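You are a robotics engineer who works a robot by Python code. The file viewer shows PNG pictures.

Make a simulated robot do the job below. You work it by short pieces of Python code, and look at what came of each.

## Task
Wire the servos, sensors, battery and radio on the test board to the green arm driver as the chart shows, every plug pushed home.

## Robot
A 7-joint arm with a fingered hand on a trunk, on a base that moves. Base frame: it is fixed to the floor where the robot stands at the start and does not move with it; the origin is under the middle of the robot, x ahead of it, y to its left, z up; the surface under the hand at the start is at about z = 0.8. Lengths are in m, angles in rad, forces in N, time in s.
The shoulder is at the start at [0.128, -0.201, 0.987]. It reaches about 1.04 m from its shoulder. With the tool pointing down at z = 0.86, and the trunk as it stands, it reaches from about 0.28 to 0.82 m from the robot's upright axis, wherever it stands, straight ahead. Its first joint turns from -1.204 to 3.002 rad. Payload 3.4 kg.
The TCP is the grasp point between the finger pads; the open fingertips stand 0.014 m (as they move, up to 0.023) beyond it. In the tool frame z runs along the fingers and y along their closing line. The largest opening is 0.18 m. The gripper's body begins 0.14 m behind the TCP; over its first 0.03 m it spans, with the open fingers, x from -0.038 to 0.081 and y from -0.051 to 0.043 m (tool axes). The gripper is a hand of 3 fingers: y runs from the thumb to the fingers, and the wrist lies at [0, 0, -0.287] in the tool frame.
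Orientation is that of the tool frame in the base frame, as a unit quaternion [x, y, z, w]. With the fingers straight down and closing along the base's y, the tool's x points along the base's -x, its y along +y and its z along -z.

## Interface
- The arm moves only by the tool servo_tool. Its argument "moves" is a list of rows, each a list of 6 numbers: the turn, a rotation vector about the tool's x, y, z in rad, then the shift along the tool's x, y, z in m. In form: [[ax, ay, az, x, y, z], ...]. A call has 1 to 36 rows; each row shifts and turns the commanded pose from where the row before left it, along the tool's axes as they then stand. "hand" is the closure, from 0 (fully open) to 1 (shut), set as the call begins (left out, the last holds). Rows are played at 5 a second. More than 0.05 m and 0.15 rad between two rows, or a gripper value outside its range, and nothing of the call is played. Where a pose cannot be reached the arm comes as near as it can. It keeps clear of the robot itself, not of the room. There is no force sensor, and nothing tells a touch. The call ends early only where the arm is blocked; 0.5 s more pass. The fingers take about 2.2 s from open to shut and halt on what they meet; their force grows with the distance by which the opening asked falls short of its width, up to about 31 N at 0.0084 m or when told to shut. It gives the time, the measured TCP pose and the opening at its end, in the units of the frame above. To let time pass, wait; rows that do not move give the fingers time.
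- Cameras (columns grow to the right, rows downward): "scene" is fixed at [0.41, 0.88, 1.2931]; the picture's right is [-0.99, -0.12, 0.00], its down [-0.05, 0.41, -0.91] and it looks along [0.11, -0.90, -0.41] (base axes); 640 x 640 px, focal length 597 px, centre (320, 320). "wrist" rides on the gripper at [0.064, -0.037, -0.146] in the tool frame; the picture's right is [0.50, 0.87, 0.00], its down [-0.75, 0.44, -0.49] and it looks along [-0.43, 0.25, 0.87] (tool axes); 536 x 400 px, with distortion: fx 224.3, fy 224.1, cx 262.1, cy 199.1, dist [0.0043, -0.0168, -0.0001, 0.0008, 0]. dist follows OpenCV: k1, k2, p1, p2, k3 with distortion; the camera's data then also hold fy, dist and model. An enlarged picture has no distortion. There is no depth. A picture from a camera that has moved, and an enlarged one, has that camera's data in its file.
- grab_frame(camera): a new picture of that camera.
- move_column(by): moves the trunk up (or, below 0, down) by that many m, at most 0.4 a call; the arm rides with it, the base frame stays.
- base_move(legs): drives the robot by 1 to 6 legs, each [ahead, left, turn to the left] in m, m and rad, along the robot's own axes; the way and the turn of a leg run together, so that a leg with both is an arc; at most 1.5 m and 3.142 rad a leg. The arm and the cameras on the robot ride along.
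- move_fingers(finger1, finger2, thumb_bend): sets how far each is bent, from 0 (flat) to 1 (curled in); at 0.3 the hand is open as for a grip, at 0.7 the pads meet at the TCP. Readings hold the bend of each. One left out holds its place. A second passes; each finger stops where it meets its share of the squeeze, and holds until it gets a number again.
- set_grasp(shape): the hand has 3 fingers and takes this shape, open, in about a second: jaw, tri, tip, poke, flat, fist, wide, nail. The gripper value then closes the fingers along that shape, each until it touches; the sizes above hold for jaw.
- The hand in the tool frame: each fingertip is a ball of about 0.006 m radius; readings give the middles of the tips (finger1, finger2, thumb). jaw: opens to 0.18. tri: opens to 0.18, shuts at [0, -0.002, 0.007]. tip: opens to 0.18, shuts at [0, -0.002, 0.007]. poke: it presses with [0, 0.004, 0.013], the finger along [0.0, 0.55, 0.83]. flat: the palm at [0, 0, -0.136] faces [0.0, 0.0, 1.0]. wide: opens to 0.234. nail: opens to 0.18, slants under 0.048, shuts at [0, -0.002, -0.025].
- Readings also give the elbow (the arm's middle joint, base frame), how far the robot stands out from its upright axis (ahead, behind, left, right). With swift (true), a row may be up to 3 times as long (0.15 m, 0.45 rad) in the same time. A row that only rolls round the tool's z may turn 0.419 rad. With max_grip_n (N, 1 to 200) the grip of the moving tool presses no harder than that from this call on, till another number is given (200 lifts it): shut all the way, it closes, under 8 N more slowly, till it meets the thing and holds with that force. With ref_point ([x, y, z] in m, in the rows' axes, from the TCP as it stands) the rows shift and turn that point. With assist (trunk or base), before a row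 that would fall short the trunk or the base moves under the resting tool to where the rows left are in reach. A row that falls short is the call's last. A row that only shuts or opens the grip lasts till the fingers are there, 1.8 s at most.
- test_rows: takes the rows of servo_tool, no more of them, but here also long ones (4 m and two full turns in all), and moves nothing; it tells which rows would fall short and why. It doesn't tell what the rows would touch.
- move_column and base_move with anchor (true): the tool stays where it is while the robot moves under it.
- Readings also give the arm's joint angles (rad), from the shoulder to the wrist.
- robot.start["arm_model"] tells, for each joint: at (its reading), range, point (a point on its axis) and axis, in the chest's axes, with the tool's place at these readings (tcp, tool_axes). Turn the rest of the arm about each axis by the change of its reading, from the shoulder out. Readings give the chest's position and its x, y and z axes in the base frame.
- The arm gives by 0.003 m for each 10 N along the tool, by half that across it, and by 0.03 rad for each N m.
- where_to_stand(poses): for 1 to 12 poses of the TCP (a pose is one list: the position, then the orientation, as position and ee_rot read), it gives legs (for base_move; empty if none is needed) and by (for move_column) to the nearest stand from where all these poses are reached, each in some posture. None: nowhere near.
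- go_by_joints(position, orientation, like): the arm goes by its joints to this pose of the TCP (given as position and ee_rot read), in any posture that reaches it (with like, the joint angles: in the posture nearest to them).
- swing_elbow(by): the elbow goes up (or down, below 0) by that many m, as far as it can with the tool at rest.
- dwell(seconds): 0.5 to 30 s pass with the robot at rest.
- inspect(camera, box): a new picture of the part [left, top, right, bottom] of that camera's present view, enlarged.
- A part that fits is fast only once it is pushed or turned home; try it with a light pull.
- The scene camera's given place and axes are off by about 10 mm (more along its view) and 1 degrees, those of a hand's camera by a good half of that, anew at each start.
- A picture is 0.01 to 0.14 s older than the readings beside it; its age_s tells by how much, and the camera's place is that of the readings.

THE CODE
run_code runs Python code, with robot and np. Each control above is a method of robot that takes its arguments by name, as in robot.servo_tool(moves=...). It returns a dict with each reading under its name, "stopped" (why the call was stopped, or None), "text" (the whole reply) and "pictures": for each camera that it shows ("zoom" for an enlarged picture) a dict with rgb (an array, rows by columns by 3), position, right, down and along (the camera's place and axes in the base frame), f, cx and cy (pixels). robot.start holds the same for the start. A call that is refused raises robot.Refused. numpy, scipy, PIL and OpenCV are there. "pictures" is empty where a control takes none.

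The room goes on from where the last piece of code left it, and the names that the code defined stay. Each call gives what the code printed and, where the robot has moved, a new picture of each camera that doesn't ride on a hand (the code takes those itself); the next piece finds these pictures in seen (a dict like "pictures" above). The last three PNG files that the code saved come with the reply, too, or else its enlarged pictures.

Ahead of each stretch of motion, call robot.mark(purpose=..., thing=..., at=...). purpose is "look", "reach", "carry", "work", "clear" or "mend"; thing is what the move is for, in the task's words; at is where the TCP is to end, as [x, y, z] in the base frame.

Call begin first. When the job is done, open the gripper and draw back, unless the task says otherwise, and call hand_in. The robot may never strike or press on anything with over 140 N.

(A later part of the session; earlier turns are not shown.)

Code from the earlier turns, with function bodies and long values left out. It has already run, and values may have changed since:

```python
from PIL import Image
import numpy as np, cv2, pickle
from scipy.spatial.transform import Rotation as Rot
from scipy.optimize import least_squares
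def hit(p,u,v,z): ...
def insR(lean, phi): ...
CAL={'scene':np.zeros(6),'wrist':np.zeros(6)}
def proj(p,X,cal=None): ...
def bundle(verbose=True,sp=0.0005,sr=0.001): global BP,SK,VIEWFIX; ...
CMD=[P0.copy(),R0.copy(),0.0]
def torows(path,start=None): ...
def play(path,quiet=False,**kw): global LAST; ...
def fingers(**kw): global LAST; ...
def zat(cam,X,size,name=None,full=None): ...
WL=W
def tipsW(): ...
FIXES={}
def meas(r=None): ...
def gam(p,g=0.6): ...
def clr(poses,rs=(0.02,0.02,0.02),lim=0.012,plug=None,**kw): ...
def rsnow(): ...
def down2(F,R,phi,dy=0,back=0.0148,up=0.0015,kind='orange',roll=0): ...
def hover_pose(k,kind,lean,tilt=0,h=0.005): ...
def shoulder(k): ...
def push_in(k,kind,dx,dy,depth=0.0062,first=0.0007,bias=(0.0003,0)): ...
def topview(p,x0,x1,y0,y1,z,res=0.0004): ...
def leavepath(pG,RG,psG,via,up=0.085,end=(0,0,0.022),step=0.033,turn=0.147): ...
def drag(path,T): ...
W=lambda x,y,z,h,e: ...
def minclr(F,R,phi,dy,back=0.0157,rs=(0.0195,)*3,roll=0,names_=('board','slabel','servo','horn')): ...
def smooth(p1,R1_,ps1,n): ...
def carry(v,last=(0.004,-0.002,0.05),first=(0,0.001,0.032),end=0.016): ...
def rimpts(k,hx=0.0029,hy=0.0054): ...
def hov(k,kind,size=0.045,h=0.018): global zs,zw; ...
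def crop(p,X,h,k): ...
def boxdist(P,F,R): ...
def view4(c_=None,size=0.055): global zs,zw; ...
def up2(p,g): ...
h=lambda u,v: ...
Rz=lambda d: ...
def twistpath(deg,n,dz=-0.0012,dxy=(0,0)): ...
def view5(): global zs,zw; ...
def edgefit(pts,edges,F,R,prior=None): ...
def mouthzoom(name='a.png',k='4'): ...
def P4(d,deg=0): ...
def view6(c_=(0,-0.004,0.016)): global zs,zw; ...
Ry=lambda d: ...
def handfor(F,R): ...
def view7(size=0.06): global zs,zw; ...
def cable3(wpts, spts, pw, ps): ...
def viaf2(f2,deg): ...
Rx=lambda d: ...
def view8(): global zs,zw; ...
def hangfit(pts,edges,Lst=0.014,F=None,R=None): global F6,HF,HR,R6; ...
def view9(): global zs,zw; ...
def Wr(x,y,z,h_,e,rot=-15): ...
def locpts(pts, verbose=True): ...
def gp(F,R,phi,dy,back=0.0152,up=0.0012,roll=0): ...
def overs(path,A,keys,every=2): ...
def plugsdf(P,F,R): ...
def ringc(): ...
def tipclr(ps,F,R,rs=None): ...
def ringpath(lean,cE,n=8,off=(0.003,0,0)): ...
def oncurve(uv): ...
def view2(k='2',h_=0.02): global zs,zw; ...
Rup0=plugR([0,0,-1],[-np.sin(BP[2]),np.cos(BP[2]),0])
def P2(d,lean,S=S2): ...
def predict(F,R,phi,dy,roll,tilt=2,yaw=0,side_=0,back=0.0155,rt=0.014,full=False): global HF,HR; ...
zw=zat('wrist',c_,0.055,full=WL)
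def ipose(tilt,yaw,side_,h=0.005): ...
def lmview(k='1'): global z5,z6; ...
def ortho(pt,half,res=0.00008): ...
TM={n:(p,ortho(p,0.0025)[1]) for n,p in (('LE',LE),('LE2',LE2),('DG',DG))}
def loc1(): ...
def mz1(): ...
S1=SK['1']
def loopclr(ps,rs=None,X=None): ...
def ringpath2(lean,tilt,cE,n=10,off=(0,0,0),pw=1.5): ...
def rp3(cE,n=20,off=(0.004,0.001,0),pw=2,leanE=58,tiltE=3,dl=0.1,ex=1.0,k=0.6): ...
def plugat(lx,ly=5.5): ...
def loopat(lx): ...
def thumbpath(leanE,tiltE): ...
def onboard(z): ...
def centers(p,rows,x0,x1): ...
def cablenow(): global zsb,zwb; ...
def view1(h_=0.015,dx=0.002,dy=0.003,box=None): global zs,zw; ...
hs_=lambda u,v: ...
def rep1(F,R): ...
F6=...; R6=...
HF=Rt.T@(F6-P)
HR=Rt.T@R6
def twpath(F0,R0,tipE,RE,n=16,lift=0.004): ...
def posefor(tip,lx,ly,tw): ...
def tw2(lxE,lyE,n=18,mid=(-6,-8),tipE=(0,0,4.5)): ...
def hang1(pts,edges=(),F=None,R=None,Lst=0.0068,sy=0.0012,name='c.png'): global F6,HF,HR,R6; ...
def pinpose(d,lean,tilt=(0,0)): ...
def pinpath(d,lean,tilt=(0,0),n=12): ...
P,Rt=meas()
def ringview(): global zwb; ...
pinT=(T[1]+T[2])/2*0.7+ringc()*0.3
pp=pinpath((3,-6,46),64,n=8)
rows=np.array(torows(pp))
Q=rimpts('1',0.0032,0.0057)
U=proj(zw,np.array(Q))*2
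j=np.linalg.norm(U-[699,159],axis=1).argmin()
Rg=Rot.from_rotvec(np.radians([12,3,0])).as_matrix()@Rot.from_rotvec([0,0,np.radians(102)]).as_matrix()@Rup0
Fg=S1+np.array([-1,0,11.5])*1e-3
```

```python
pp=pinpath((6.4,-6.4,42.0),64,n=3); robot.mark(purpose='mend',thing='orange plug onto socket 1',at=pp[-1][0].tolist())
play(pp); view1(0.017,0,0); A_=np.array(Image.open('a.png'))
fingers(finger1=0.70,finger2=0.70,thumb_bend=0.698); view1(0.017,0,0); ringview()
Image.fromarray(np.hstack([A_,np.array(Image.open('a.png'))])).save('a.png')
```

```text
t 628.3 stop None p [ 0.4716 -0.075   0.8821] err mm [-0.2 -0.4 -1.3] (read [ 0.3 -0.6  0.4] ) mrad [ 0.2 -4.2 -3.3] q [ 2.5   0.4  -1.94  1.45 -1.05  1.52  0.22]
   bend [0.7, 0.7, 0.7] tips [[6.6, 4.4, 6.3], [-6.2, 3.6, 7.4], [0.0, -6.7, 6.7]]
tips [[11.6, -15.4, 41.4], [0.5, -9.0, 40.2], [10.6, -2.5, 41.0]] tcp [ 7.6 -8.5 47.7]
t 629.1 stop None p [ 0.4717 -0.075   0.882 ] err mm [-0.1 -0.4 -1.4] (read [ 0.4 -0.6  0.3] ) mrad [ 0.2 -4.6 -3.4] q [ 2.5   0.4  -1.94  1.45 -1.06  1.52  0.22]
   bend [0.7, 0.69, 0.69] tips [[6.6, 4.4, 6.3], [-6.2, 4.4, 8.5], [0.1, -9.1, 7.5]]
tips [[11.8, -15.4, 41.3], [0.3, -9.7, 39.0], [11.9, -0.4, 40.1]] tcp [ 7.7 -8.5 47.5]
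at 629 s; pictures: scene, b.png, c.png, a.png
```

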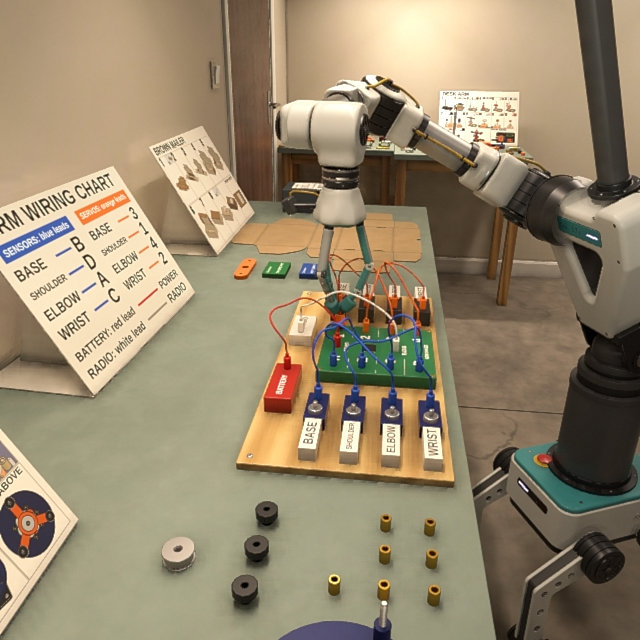

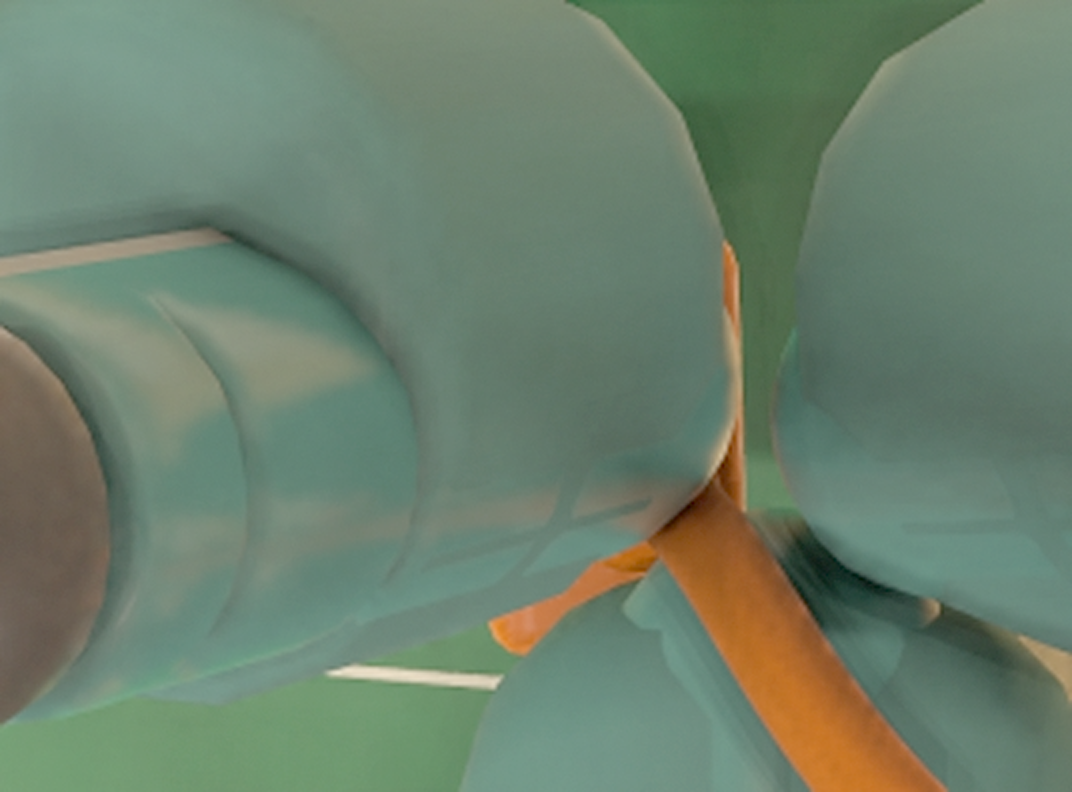

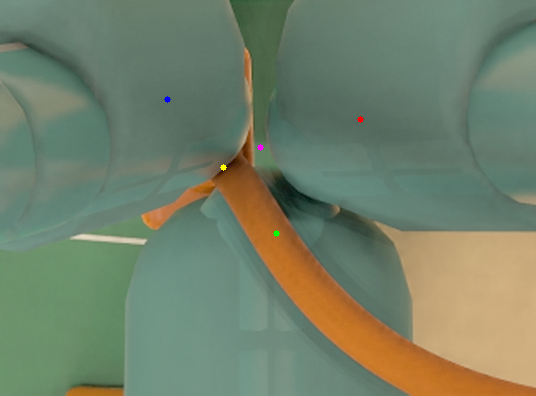

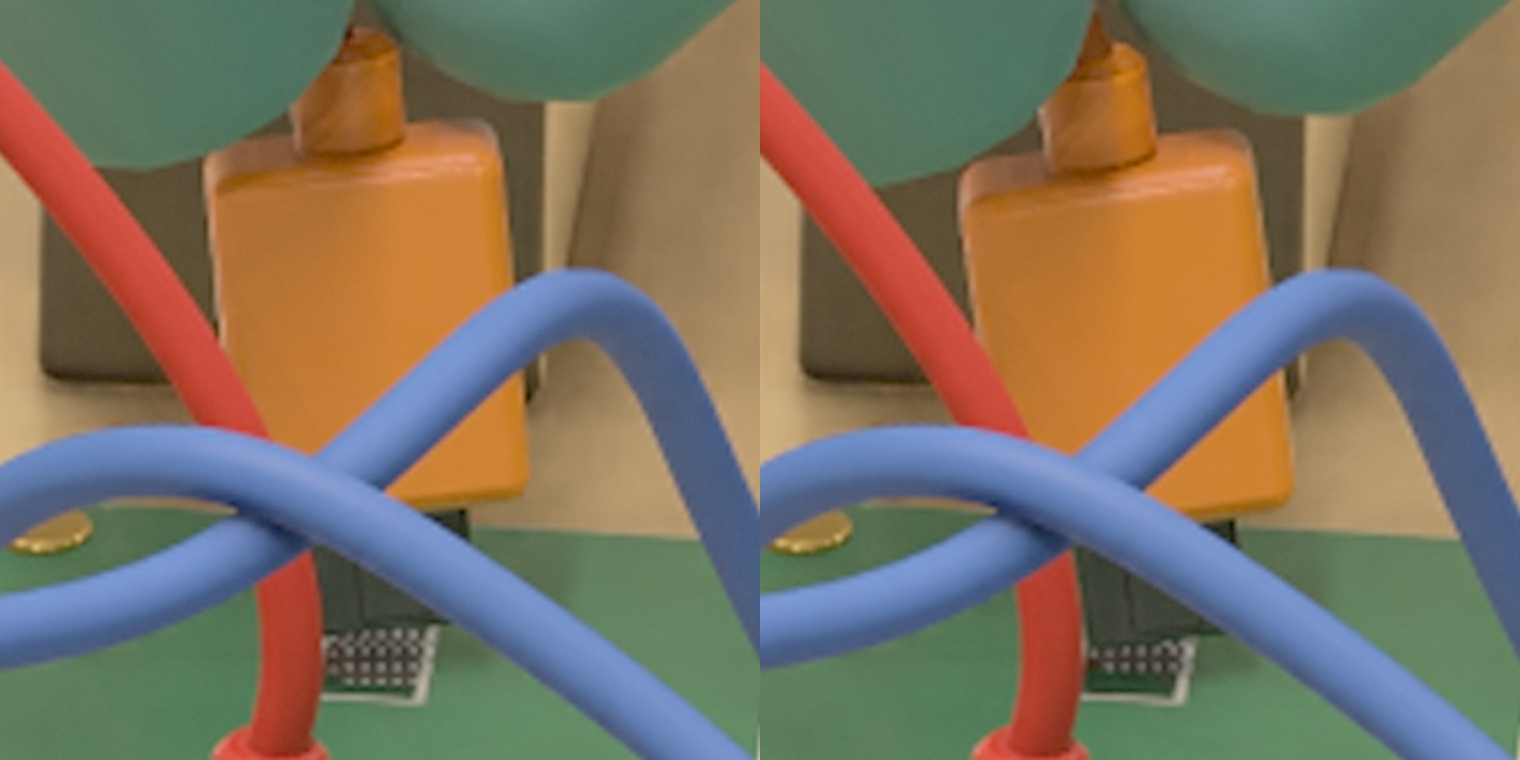

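```python
print(list(FIXES.items())[-3:])
def keepfix():
    FIXES[tuple(np.round(WL['position'],4))]=list(FIXES.values())[-1]
keepfix(); print('true err',np.round((meas()[0]-CMD[0])*1e3,1))
hs2=lambda u,v:hs_(u-760,v)
hang1([('s','rt1',hs2(975,210)),('s','rt2',hs2(1250,168)),('s','rb1',hs2(966,172)),('s','rb2',hs2(1238,135)),('s','ft2',hs2(1288,497)),('s','nt1',hs2(1093,640)),('w','rb1',h(730,256)),('w','rt2',h(503,640))],
      [('s','rt2','ft2',hs2(1266,280)),('s','ft1','ft2',hs2(1220,514)),('s','nt1','nt2',hs2(1170,636)),('s',[0.0043,0.0018,0.0],[0.0043,0.0018,0.0078],hs2(1235,535)),('w','rb1','rb2',h(742,500))],F6+[0.003,0,-0.004],R6,Lst=0.008,sy=0.003)
print('ringc',np.round((meas()[0]+meas()[1]@ringc()-S1)*1e3,1),'tips',np.round((tipsW()-S1)*1e3,1).tolist())
```

```text
[((np.float64(0.6006), np.float64(-0.0712), np.float64(0.9866)), array([-0.0004,  0.0001, -0.    , -0.0002, -0.0008,  0.0001])), ((np.float64(0.5259), np.float64(-0.1109), np.float64(1.0361)), array([-0.0007, -0.0005, -0.    ,  0.0012, -0.0016,  0.0001])), ((np.float64(0.5422), np.float64(-0.0695), np.float64(1.0327)), array([-0.0002,  0.0006,  0.0001, -0.0013, -0.0005, -0.0001]))]
true err [-0.9 -0.1 -1.1]
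res [-0.4  0.  -0.1  0.5  0.1 -1.   0.4 -0.8  0.2  0.3 -0.   0.4 -0.  -0.4  0.5  0.3 -0.2  0.2 -0.1  0.1 -0.4 -0.  -0. ]
front [-0.6 -2.4  8.7] tongue [-1.8 -2.2  1.3] top leans [ 8.5 -1.4] twist 96.0 boot [ 3.2 -3.  34.4]
  corners [[2.8, -3.8, 0.5], [2.5, 0.1, 0.7], [-6.0, -4.6, 1.9], [-6.3, -0.6, 2.0]]
pin in plug [ -1.1  -1.7 -31.7] nose in tool [-0.15  0.05  0.99] x in tool [-0.85  0.51 -0.15]
ringc [ 7.5 -7.6 40.4] tips [[11.0, -15.1, 41.6], [-0.5, -9.4, 39.3], [11.1, -0.1, 40.4]]
at 629 s; pictures: a.png
```

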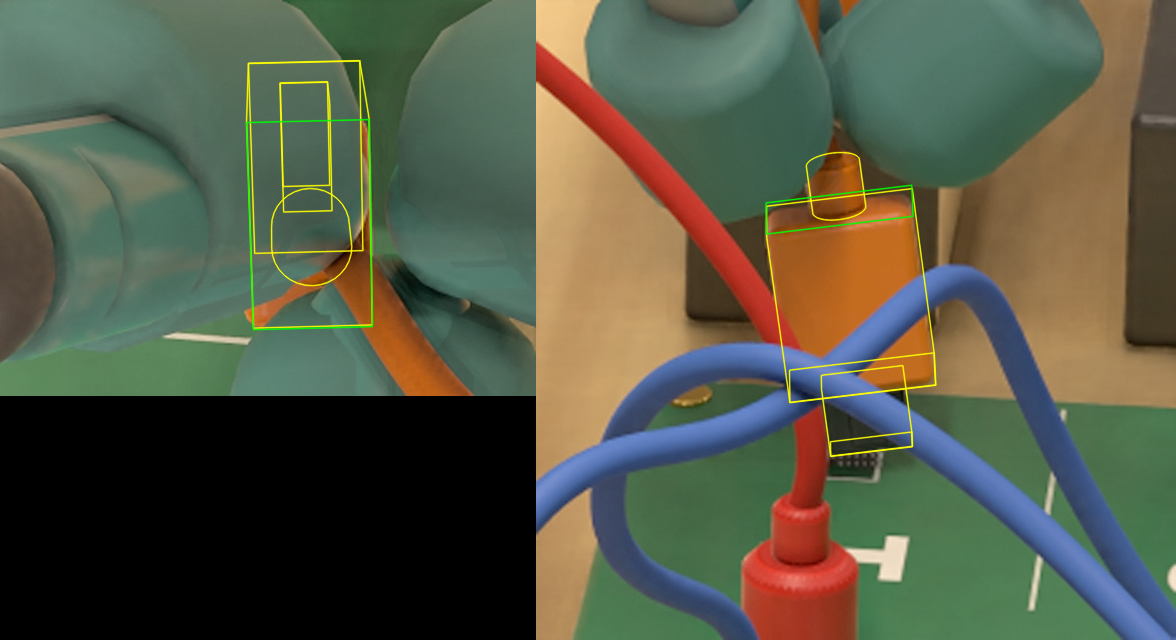

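```python
def ringpath(wps,leans=None):
    # wps: true ring centre rel. S1 (mm); relative motion from now
    P,Rt=meas(); rc=ringc(); now=P+Rt@rc; c0=CMD[0]+CMD[1]@rc; out=[]
    for i,d in enumerate(wps):
        if leans is None: R,ps=CMD[1].copy(),CMD[2]
        else: R,ps=insR(leans[i],0),np.radians(leans[i]+90)
        out.append((c0+(S1+np.array(d)*1e-3-now)-R@rc,R,ps))
    return out
def rnow(): print('ringc',np.round((meas()[0]+meas()[1]@ringc()-S1)*1e3,1))
pp=ringpath([(9.2,-5.5,40.4),(9.0,-5.3,39.0),(6.5,-3.8,38.6),(3.3,-2.0,38.3),(0.8,-0.6,38.0)])
robot.mark(purpose='mend',thing='orange plug upright on socket 1',at=pp[-1][0].tolist())
play(pp); keepfix(); rnow(); view1(0.017,0,0); ringview()
```

```text
t 630.5 stop None p [ 0.4654 -0.0677  0.8817] err mm [ 0.3 -0.   0.7] (read [ 2.3  0.7 -0.2] ) mrad [ 1.2 -6.  -2. ] q [ 2.5   0.38 -1.93  1.45 -1.05  1.51  0.24]
   bend [0.7, 0.69, 0.69] tips [[6.6, 4.4, 6.3], [-6.3, 4.0, 6.5], [0.1, -9.1, 7.5]]
ringc [ 1.4 -0.2 40.8]
tips [[4.7, -7.7, 41.2], [-6.7, -1.7, 41.0], [4.8, 7.2, 40.1]] tcp [ 0.7 -0.9 47.5]
at 631 s; pictures: scene, a.png, b.png, c.png
```

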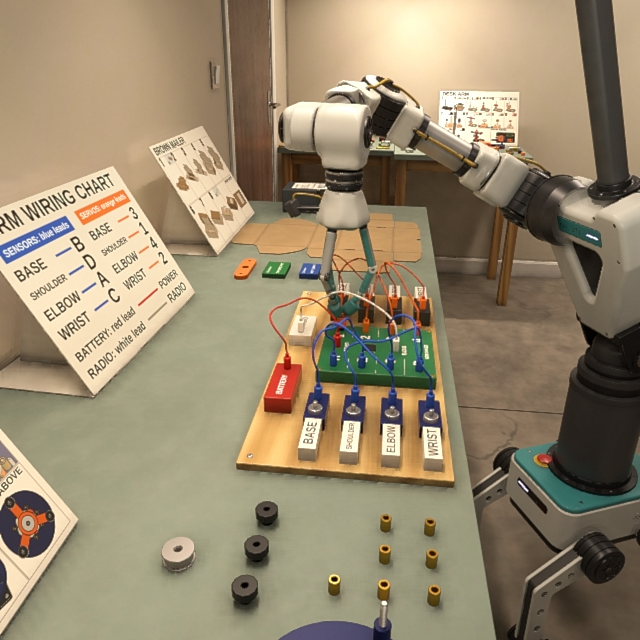

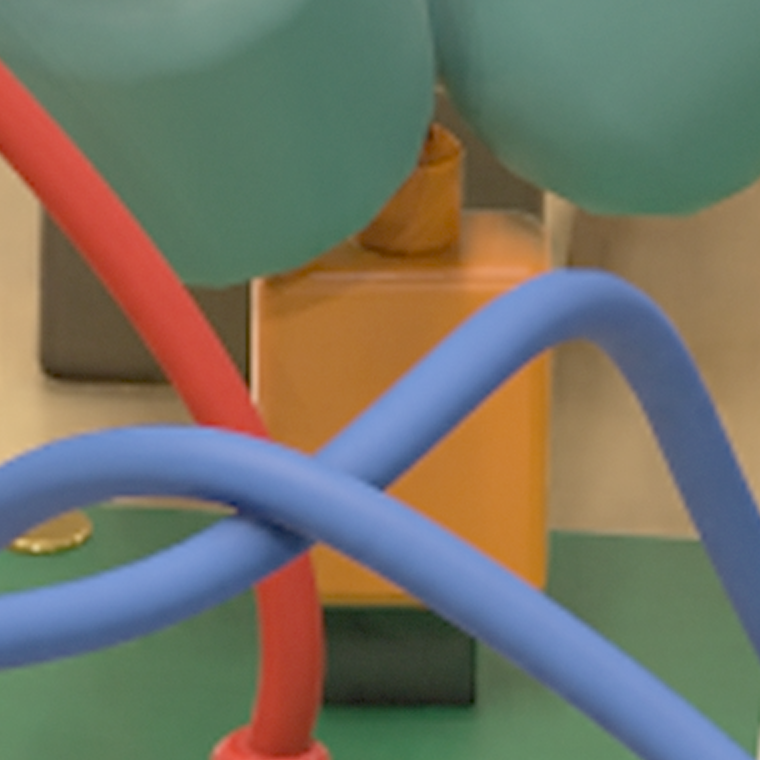

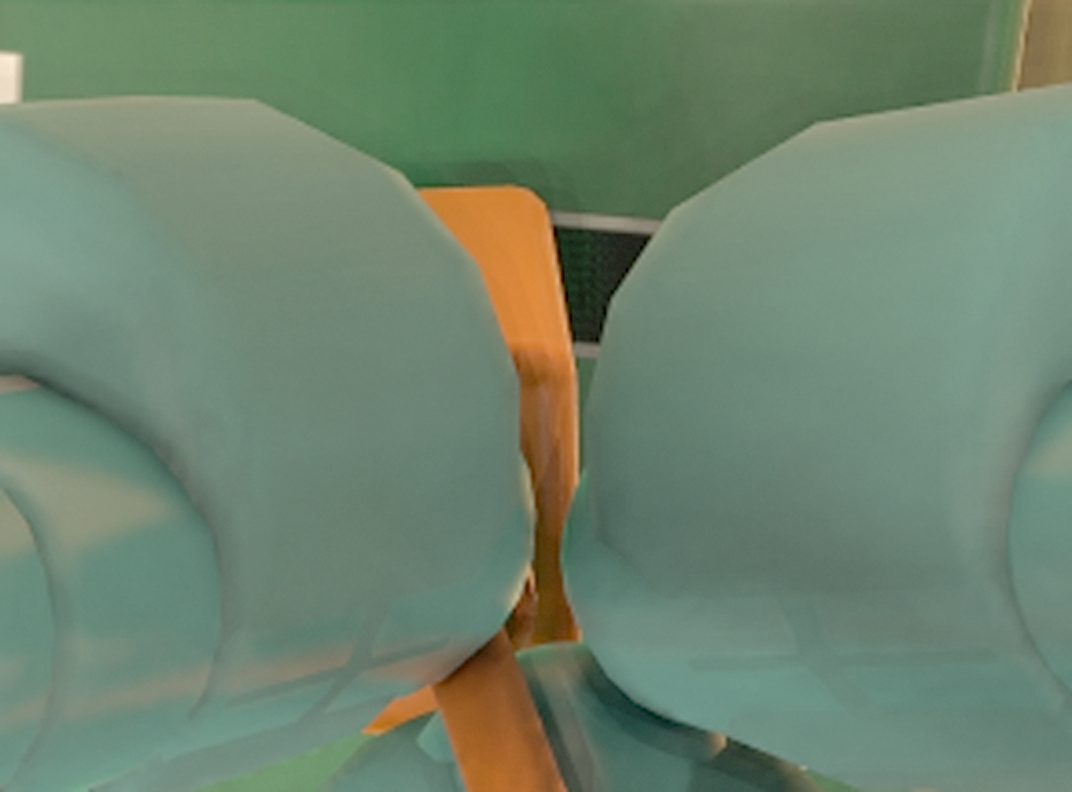

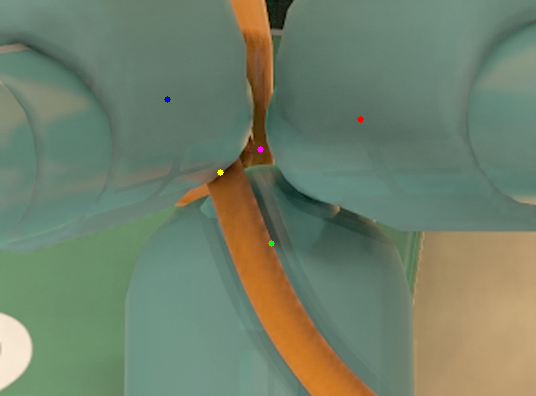

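```python
print({n:np.round((p-S1)*1e3,1).tolist() for n,(p,t) in TM.items()})
loc1(); rnow()
zb=zat('wrist',S1+[0.002,-0.003,0.0],0.075,full=WL); im=up2(zb,0.6).copy()
for X in list(rimpts('1',0.0032,0.0057))+[p for p,t in TM.values()]:
    u,v=proj(zb,X)*2; cv2.circle(im,(int(u),int(v)),3,(255,0,0),-1)
Image.fromarray(im).save('b.png')
```

```text
{'LE': [-22.3, -14.9, 0.0], 'LE2': [-21.2, 34.8, 0.0], 'DG': [-7.1, 29.9, 0.0]}
no landmarks
  n 0 true err mm [ 0.3 -0.   0.7] front above [-6.1  4.7  8.1]
LE 0.33 [-1.8 -4. ]; LE2 0.34 [1.4 2.2]; DG 0.77 [ 3.5 -2.8]; ringc [ 2.2 -0.5 40.5]
at 631 s; pictures: b.png
```

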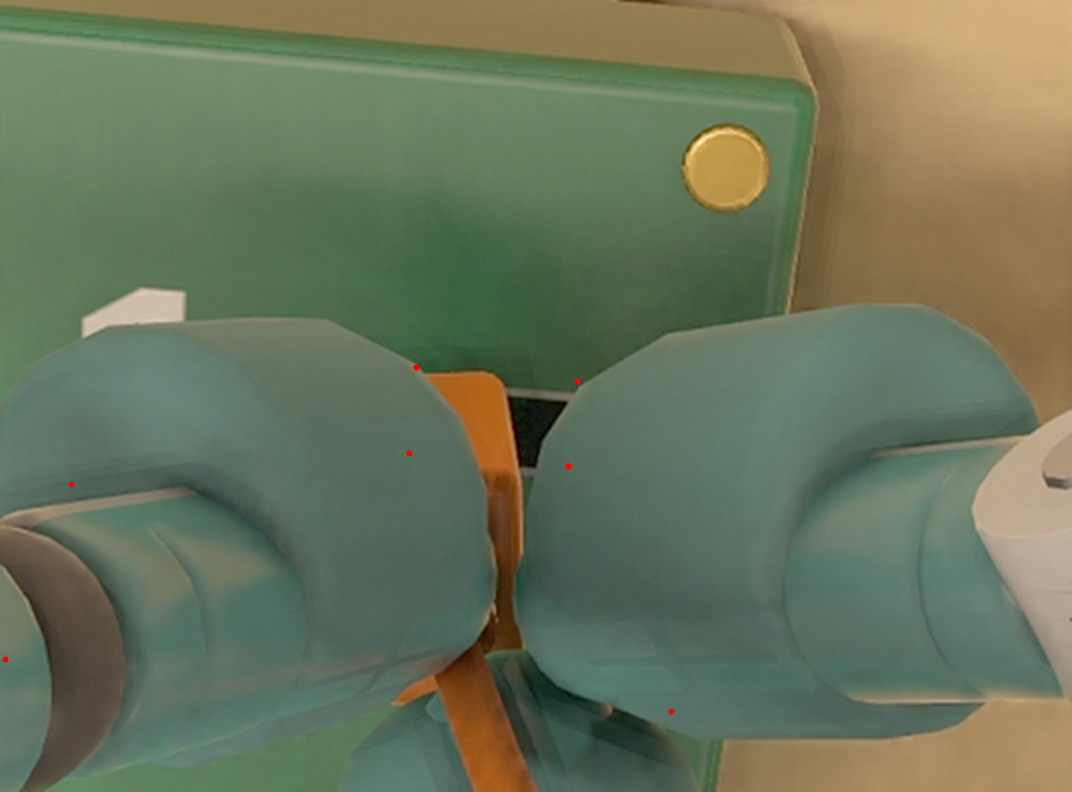

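```python
def locedge(edges,pts=(),zerr=None):
    def res(x):
        out=[]
        for m,X1,X2,uv in edges:
            a,b=proj(m,X1,CAL['wrist']+x),proj(m,X2,CAL['wrist']+x); d=(b-a)/np.linalg.norm(b-a); w=np.array(uv)-a
            out.append([(d[0]*w[1]-d[1]*w[0])/m['f']*np.linalg.norm(X1-m['position'])/0.00015])
        out+=[(proj(m,X,CAL['wrist']+x)-np.array(uv))/m['f']*np.linalg.norm(X-m['position'])/0.00015 for m,X,uv in pts]
        if zerr is not None:
            FIXES[key]=x; out.append([((meas()[0]-CMD[0])[2]-zerr)/0.0004])
        return np.concatenate(out+[x[:3]/0.001,x[3:]/0.0025])
    key=tuple(np.round(WL['position'],4))
    s=least_squares(res,np.zeros(6),x_scale=0.001); FIXES[key]=s.x
    print('fix',np.round(s.x*1e3,1),np.round(s.fun[:-6]*.15,2),'true err',np.round((meas()[0]-CMD[0])*1e3,1))
Q=rimpts('1',0.0032,0.0057)
locedge([(zw,Q[1],Q[2],h(560,212)),(zw,Q[1],Q[2],h(655,220)),(zw,Q[0],Q[3],h(585,358))],zerr=-0.001); rnow()
print('screw',np.round((hit(zb,*h(725,167),S1[2]+0.0005)-S1)*1e3,1),'digit corner',np.round((hit(zb,*h(186,291),S1[2])-S1)*1e3,1))
Rg=Rot.from_rotvec([0,0,np.radians(100)]).as_matrix()@Rup0
hang1([('s','rt1',hs_(263,280)),('s','rt2',hs_(546,280)),('s','rb2',hs_(541,214)),('s','nt2',hs_(472,703)),('w','fb1',h(540,190)),('w','rb1',h(568,362)),('w','rt2',h(368,732))],
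      [('s','rt2','ft2',hs_(546,500)),('s','ft1','ft2',hs_(370,604)),('s','nt1','nt2',hs_(340,703)),('w','rb1','rb2',h(577,480)),('w','rb1','rb2',h(579,630)),('w','ft1','fb1',h(440,187))],S1+[-0.001,0.004,0.0075],Rg,Lst=0.005,sy=0.005)
```

```text
fix [ 0.  -0.8  1.2  0.9  0.   0. ] [-0.03 -0.03  0.07  0.08] true err [ 0.6 -0.  -0.8]
ringc [ 2.5 -0.5 39. ]
screw [ 19.9 -14.3   0.5] digit corner [ 8.7 21.8  0. ]
res [ 0.1 -0.3  0.2 -0.3 -0.  -0.2  0.1  0.6  0.9 -0.3 -0.1 -0.2 -0.   0.1 -0.1  0.3 -0.6 -0.3 -0.1 -0.1 -0.  -0. ]
front [-1.2  2.4  6.4] tongue [-1.3  2.4 -1.1] top leans [0.2 0. ] twist 97.7 boot [-1.2  2.5 32.4]
  corners [[3.4, 0.9, -1.1], [3.0, 4.9, -1.1], [-5.5, -0.0, -1.1], [-5.9, 3.9, -1.1]]
pin in plug [ -1.3  -0.1 -32.4] nose in tool [-0.01  0.01  1.  ] x in tool [-0.84  0.54 -0.01]
at 631 s; pictures: a.png
```

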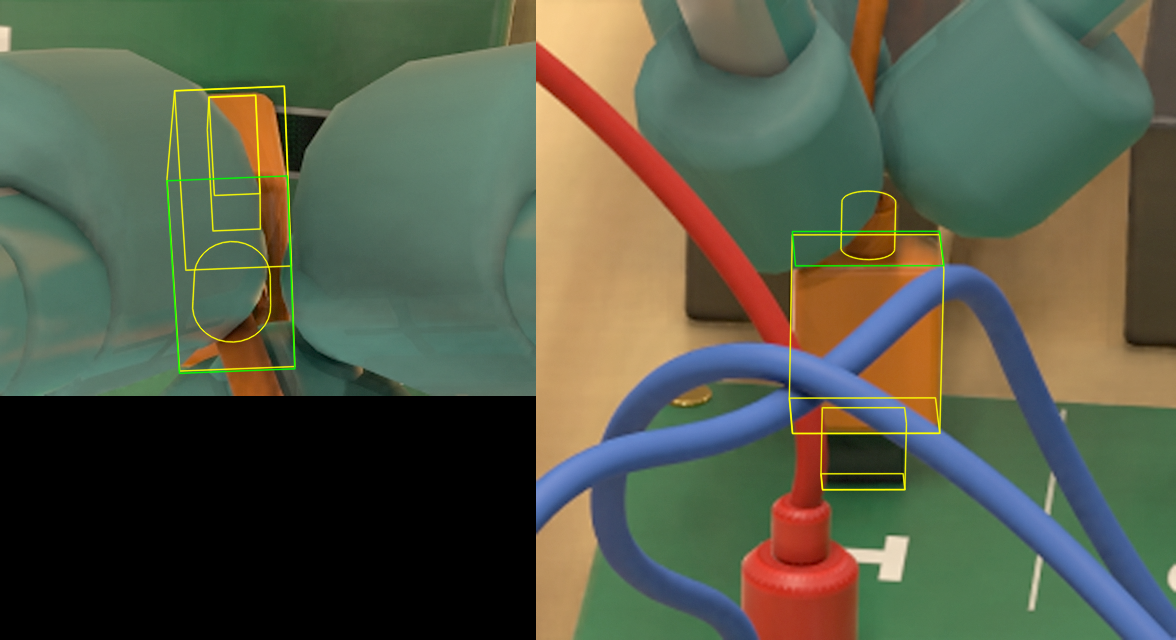

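```python
SCREW=S1+Rot.from_rotvec([0,0,BP[2]]).apply([0.020,-0.014,0.0005]); DIG=S1+[0.0085,0.0217,0]
print('ring now',ringc()); c_true=meas()[0]-CMD[0]
robot.mark(purpose='mend',thing='orange plug upright on socket 1',at=(CMD[0]+[-0.003,0.004,0]).tolist())
fingers(finger2=0.69); view1(0.017,0,0); A_=np.array(Image.open('a.png')); ringview(); C_=np.array(Image.open('c.png'))
c=CMD[0].copy(); play([(c+np.array(d)*1e-3,CMD[1],CMD[2]) for d in [(-1.5,2.0,0),(-3.0,4.0,-0.2)]]); view1(0.017,0,0); ringview()
Image.fromarray(np.hstack([A_,np.array(Image.open('a.png'))])).save('a.png'); Image.fromarray(np.hstack([C_,np.array(Image.open('c.png'))])).save('c.png')
```

```text
ring now [ 0.0003 -0.0009  0.0068]
t 631.4 stop None p [ 0.4652 -0.0676  0.8813] err mm [0.1 0.  0.3] (read [ 2.   0.7 -0.7] ) mrad [ 0.9 -5.5 -2. ] q [ 2.5   0.38 -1.93  1.46 -1.05  1.51  0.24]
   bend [0.7, 0.69, 0.69] tips [[6.6, 4.4, 6.3], [-7.7, 4.0, 8.1], [0.1, -9.1, 7.5]]
tips [[5.2, -7.9, 40.6], [-7.4, -1.3, 38.7], [5.3, 7.0, 39.4]] tcp [ 1.2 -1.1 46.9]
t 632.3 stop None p [ 0.4615 -0.0645  0.8785] err mm [-0.5 -0.8 -2.3] (read [ 1.2 -0.3 -1. ] ) mrad [-0.6 -3.4 -2.3] q [ 2.49  0.38 -1.93  1.46 -1.05  1.51  0.25]
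   bend [0.7, 0.69, 0.69] tips [[6.6, 4.4, 6.3], [-7.7, 4.0, 8.1], [0.1, -9.1, 7.5]]
tips [[1.6, -4.8, 37.8], [-11.1, 1.8, 35.9], [1.7, 10.1, 36.5]] tcp [-2.4  2.  44. ]
at 632 s; pictures: scene, b.png, a.png, c.png
```

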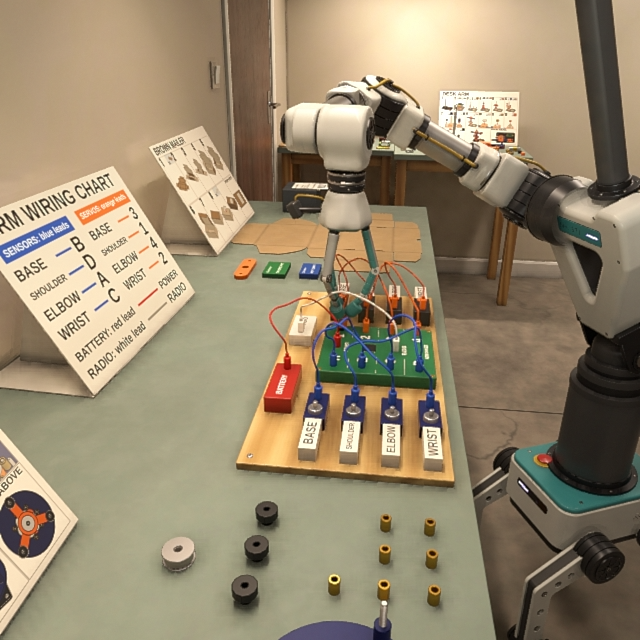

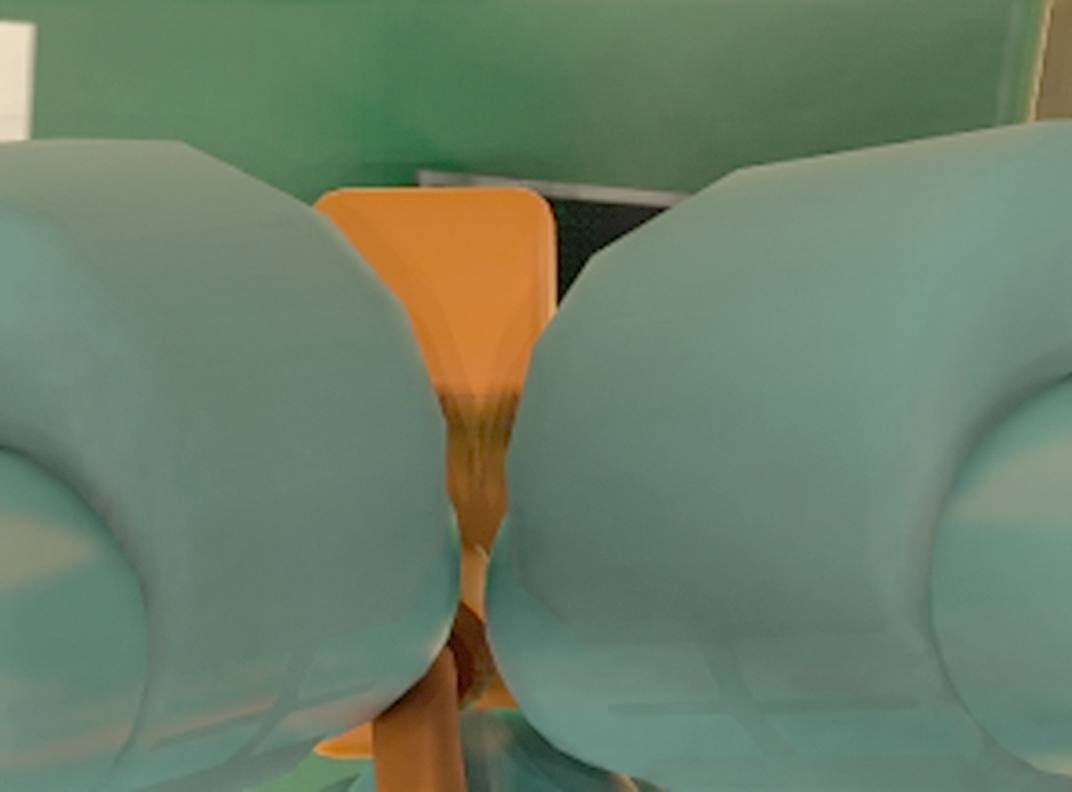

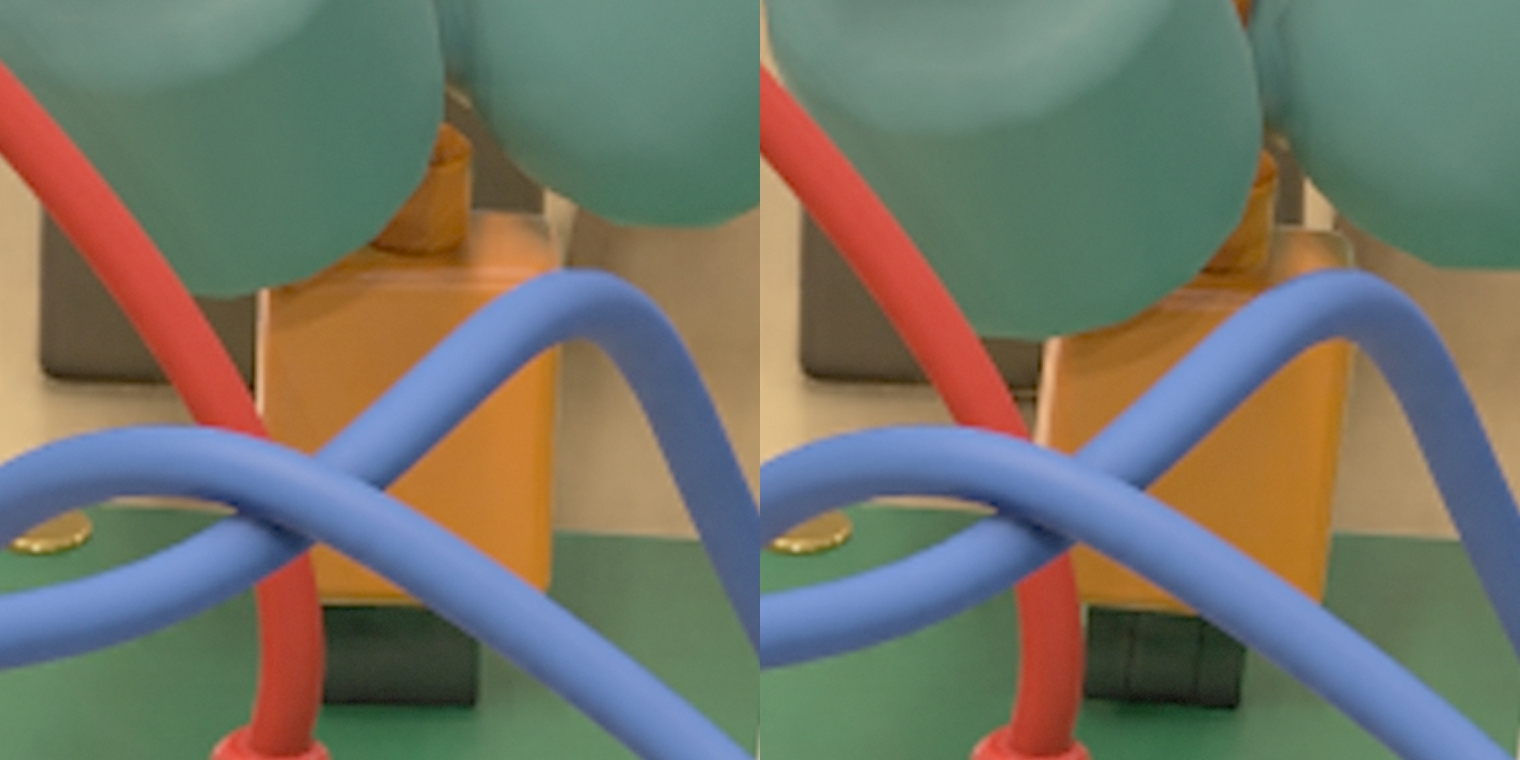

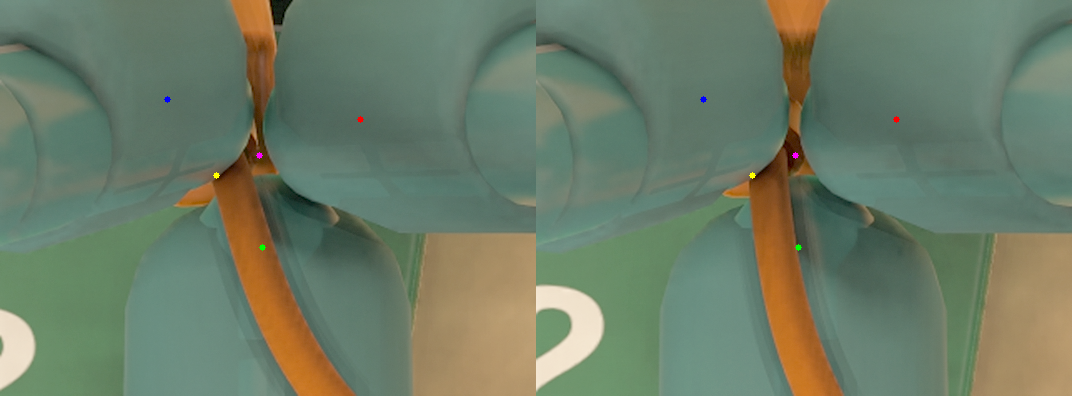

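```python
def screwuv():
    z=zat('wrist',SCREW,0.016,full=WL); im=z['rgb'].astype(float); m=((im[...,0]-im[...,2]>45)&(im[...,0]>im[...,1]*0.98)).astype(np.uint8)
    m=cv2.morphologyEx(m,cv2.MORPH_CLOSE,np.ones((9,9),np.uint8)); n_,lab,st,ce=cv2.connectedComponentsWithStats(m); e=proj(z,SCREW); j=1+np.linalg.norm(ce[1:]-e,axis=1).argmin()
    cs,_=cv2.findContours((lab==j).astype(np.uint8),cv2.RETR_EXTERNAL,cv2.CHAIN_APPROX_NONE); (cu,cv_),ax,_=cv2.fitEllipse(max(cs,key=len)); print('screw px',np.round([cu,cv_]),np.round(e),np.round(np.array(ax)/z['f']*np.linalg.norm(SCREW-z['position'])*1e3,1))
    return (z,SCREW,(cu,cv_))
Q=rimpts('1',0.0032,0.0057)
locedge([],[(zw,Q[1],h(419,172)),screwuv(),(zw,DIG,h(35,23))],zerr=-0.001); rnow()
def fit1(pts,edges,F,R,stand=None):
    global F6,R6,HF,HR
    pr=None if stand is None else (lambda F,R:[(min((F+R@[sx*0.0045,sy*0.002,0.0073]-S1)[2] for sx in(-1,1) for sy in(-1,1))-stand)/0.0002])
    F6,R6=edgefit(pts,edges,F,R,prior=pr); P,Rt=meas(); HF=Rt.T@(F6-P); HR=Rt.T@R6; rep1(F6,R6)
    print('tips in plug',np.round((tipsW()-F6)@R6*1e3,1).tolist(),'ringc in plug',np.round((P+Rt@ringc()-F6)@R6*1e3,1))
fit1([('s','rb2',hs2(1345,237)),('s','nt2',hs2(1238,706)),('s','nt1',hs2(1087,696)),('w','fb1',h(549,194)),('w','ft1',h(320,193)),('w','rt2',h(314,750))],
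      [('s','rt2','ft2',hs2(1343,380)),('s','rt2','ft2',hs2(1324,590)),('s','rb1','fb1',hs2(1040,400)),('s','ft1','ft2',hs2(1170,611)),('w','rb1','fb1',h(553,300)),('w','rt1','rb1',h(480,400)),('w','rt2','rb2',h(360,752))],F6+[0,0.0015,0.001],R6,stand=0)
```

```text
screw px [280. 202.] [274. 198.] [5.8 6. ]
fix [-0.4 -0.  -1.2  0.3 -0.5  0.3] [-0.06 -0.16 -0.04  0.09  0.09  0.05 -0.13] true err [ 0.  -0.3 -1.3]
ringc [-2.   3.2 37.7]
res [ 0.  -0.8  0.2  0.4 -0.2  0.4 -0.1 -0.   0.9 -0.1 -0.1  0.3 -0.2 -0.3  0.3  0.7  0.6  0.1 -0.2 -0. ]
front [-2.3  4.1  7.5] tongue [-1.8  3.8  0. ] top leans [-3.7  2.8] twist 95.4 boot [-4.   5.4 33.4]
  corners [[2.8, 2.1, 0.4], [2.5, 6.1, 0.2], [-6.2, 1.4, -0.2], [-6.4, 5.4, -0.4]]
tips in plug [[-5.8, -10.4, -30.4], [6.5, -2.8, -29.7], [-6.9, 4.6, -30.0]] ringc in plug [ -2.1  -2.6 -30.1]
at 632 s; pictures: a.png
```

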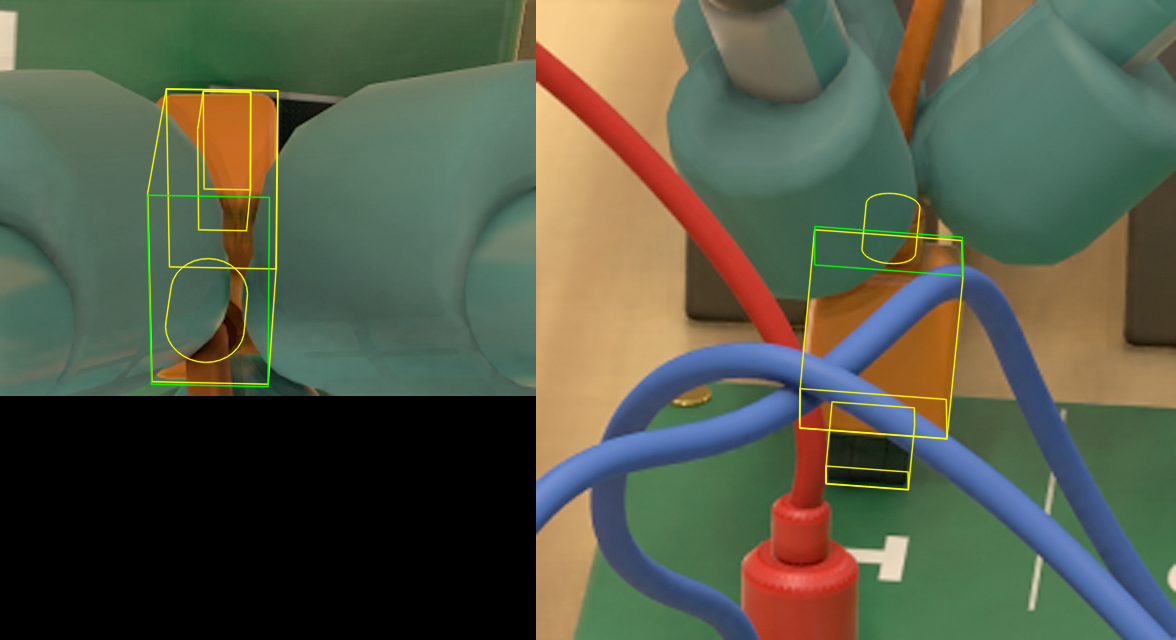

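```python
def rel(ds,dl=None):
    c=CMD[0].copy(); return [(c+np.array(d)*1e-3,CMD[1].copy(),CMD[2]) for d in ds]
pp=rel([(0.3,-0.2,-0.8),(1.2,-0.9,-1.5),(2.0,-1.5,-2.2),(2.0,-1.5,-3.2)])
robot.mark(purpose='mend',thing='boot of the orange plug at socket 1',at=pp[-1][0].tolist())
play(pp); locedge([],[screwuv()],zerr=-0.0008); rnow(); view1(0.017,0,0); ringview()
```

```text
t 633.7 stop None p [ 0.4638 -0.0657  0.8769] err mm [-0.2 -0.5 -0.6] (read [ 0.4 -0.2 -0.1] ) mrad [ 1.6 -4.7 -2.4] q [ 2.5   0.38 -1.95  1.46 -1.04  1.49  0.24]
   bend [0.7, 0.69, 0.69] tips [[6.6, 4.4, 6.3], [-7.1, 3.3, 6.5], [0.1, -9.1, 7.5]]
screw px [276. 195.] [268. 199.] [5.8 6. ]
fix [-0.4  0.2  0.3 -0.2 -0.5 -0.1] [-0.01  0.01  0.01] true err [-0.6 -0.1 -0.8]
ringc [ 0.   2.  35.6]
tips [[3.5, -5.6, 36.1], [-8.3, 1.5, 35.9], [3.7, 9.4, 34.9]] tcp [-0.5  1.3 42.4]
at 634 s; pictures: scene, a.png, b.png, c.png
```

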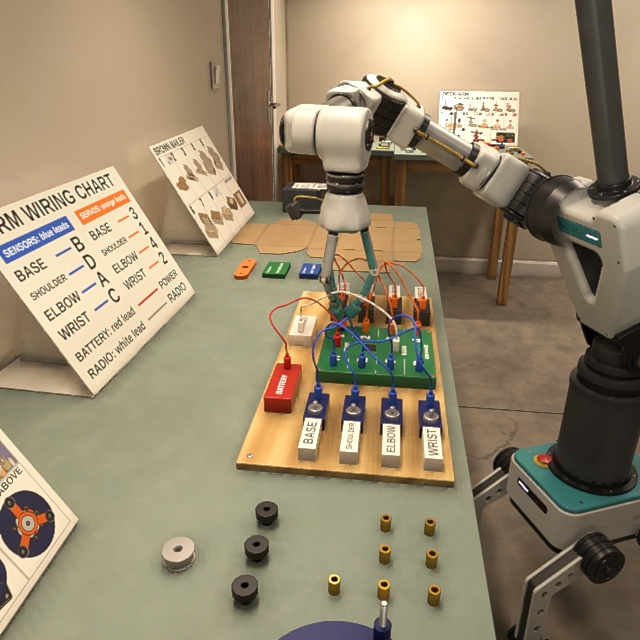

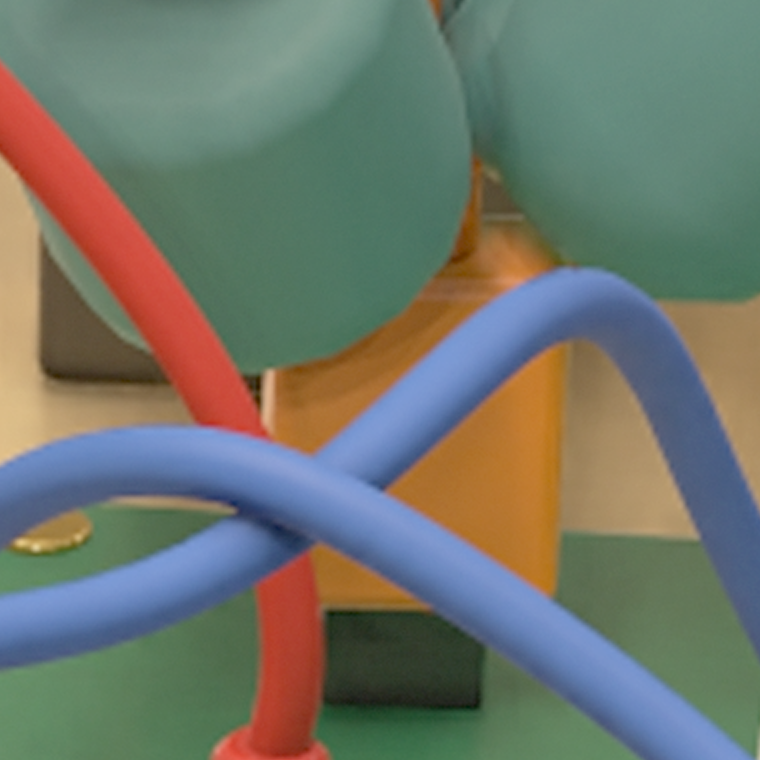

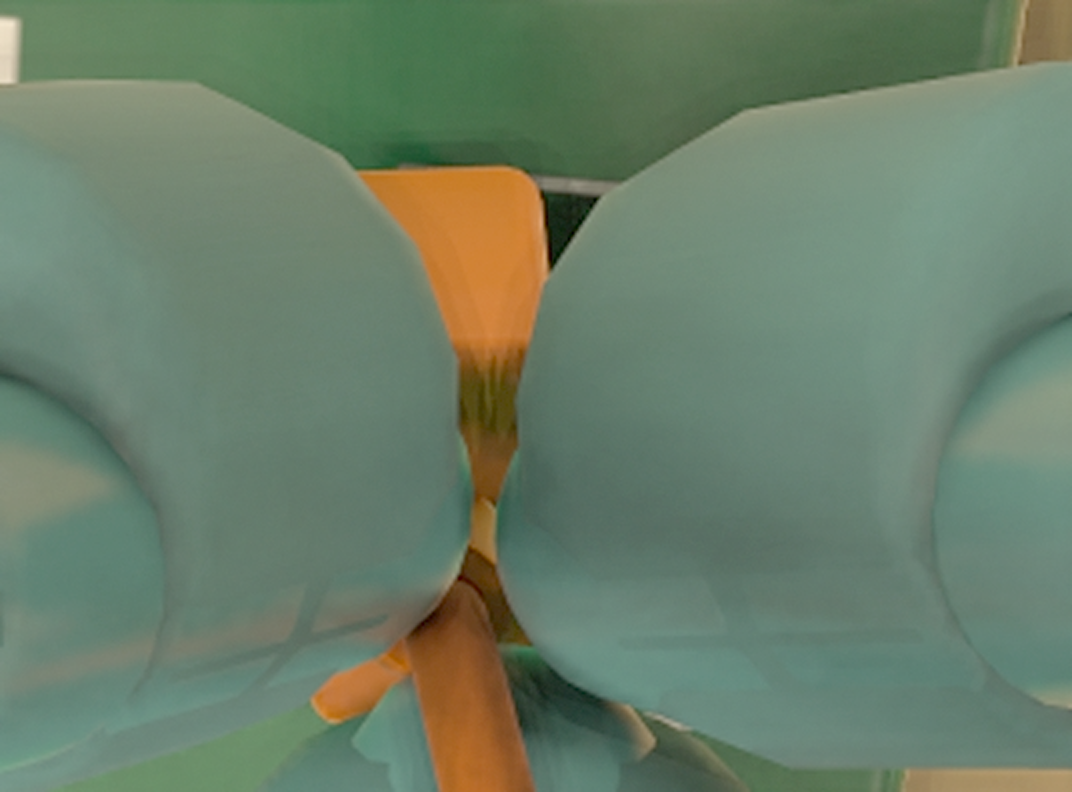

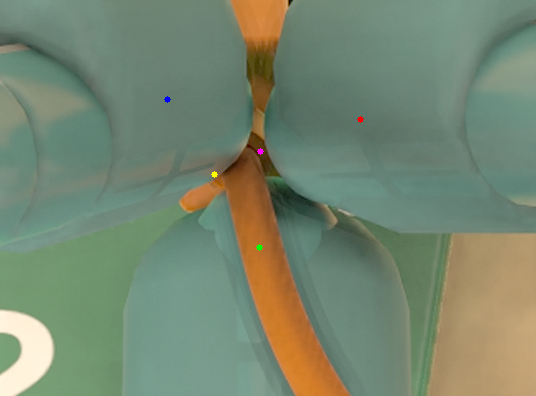

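```python
pp=rel([(-0.2,0.2,-1.0),(-0.4,0.4,-2.2)])
robot.mark(purpose='mend',thing='shoulders of the orange plug at socket 1',at=pp[-1][0].tolist())
play(pp); locedge([],[screwuv()],zerr=-0.0003); rnow(); view1(0.017,0,0); ringview()
```

```text
t 634.9 stop None p [ 0.4631 -0.0646  0.8754] err mm [-0.6  0.1 -0. ] (read [0.4 0.4 0.6] ) mrad [ 0.2 -3.2 -4.5] q [ 2.5   0.38 -1.95  1.46 -1.04  1.49  0.24]
   bend [0.7, 0.69, 0.69] tips [[6.6, 4.4, 6.3], [-7.1, 3.3, 6.5], [0.1, -9.1, 7.5]]
screw px [270. 190.] [273. 195.] [5.9 6.1]
fix [ 0.2  0.1  0.4 -0.2  0.3  0.1] [0.   0.01 0.02] true err [-0.9 -0.2 -0.2]
ringc [-0.7  2.3 33.9]
tips [[2.8, -5.3, 34.4], [-9.0, 1.8, 34.2], [3.0, 9.7, 33.2]] tcp [-1.2  1.6 40.7]
at 635 s; pictures: scene, a.png, b.png, c.png
```

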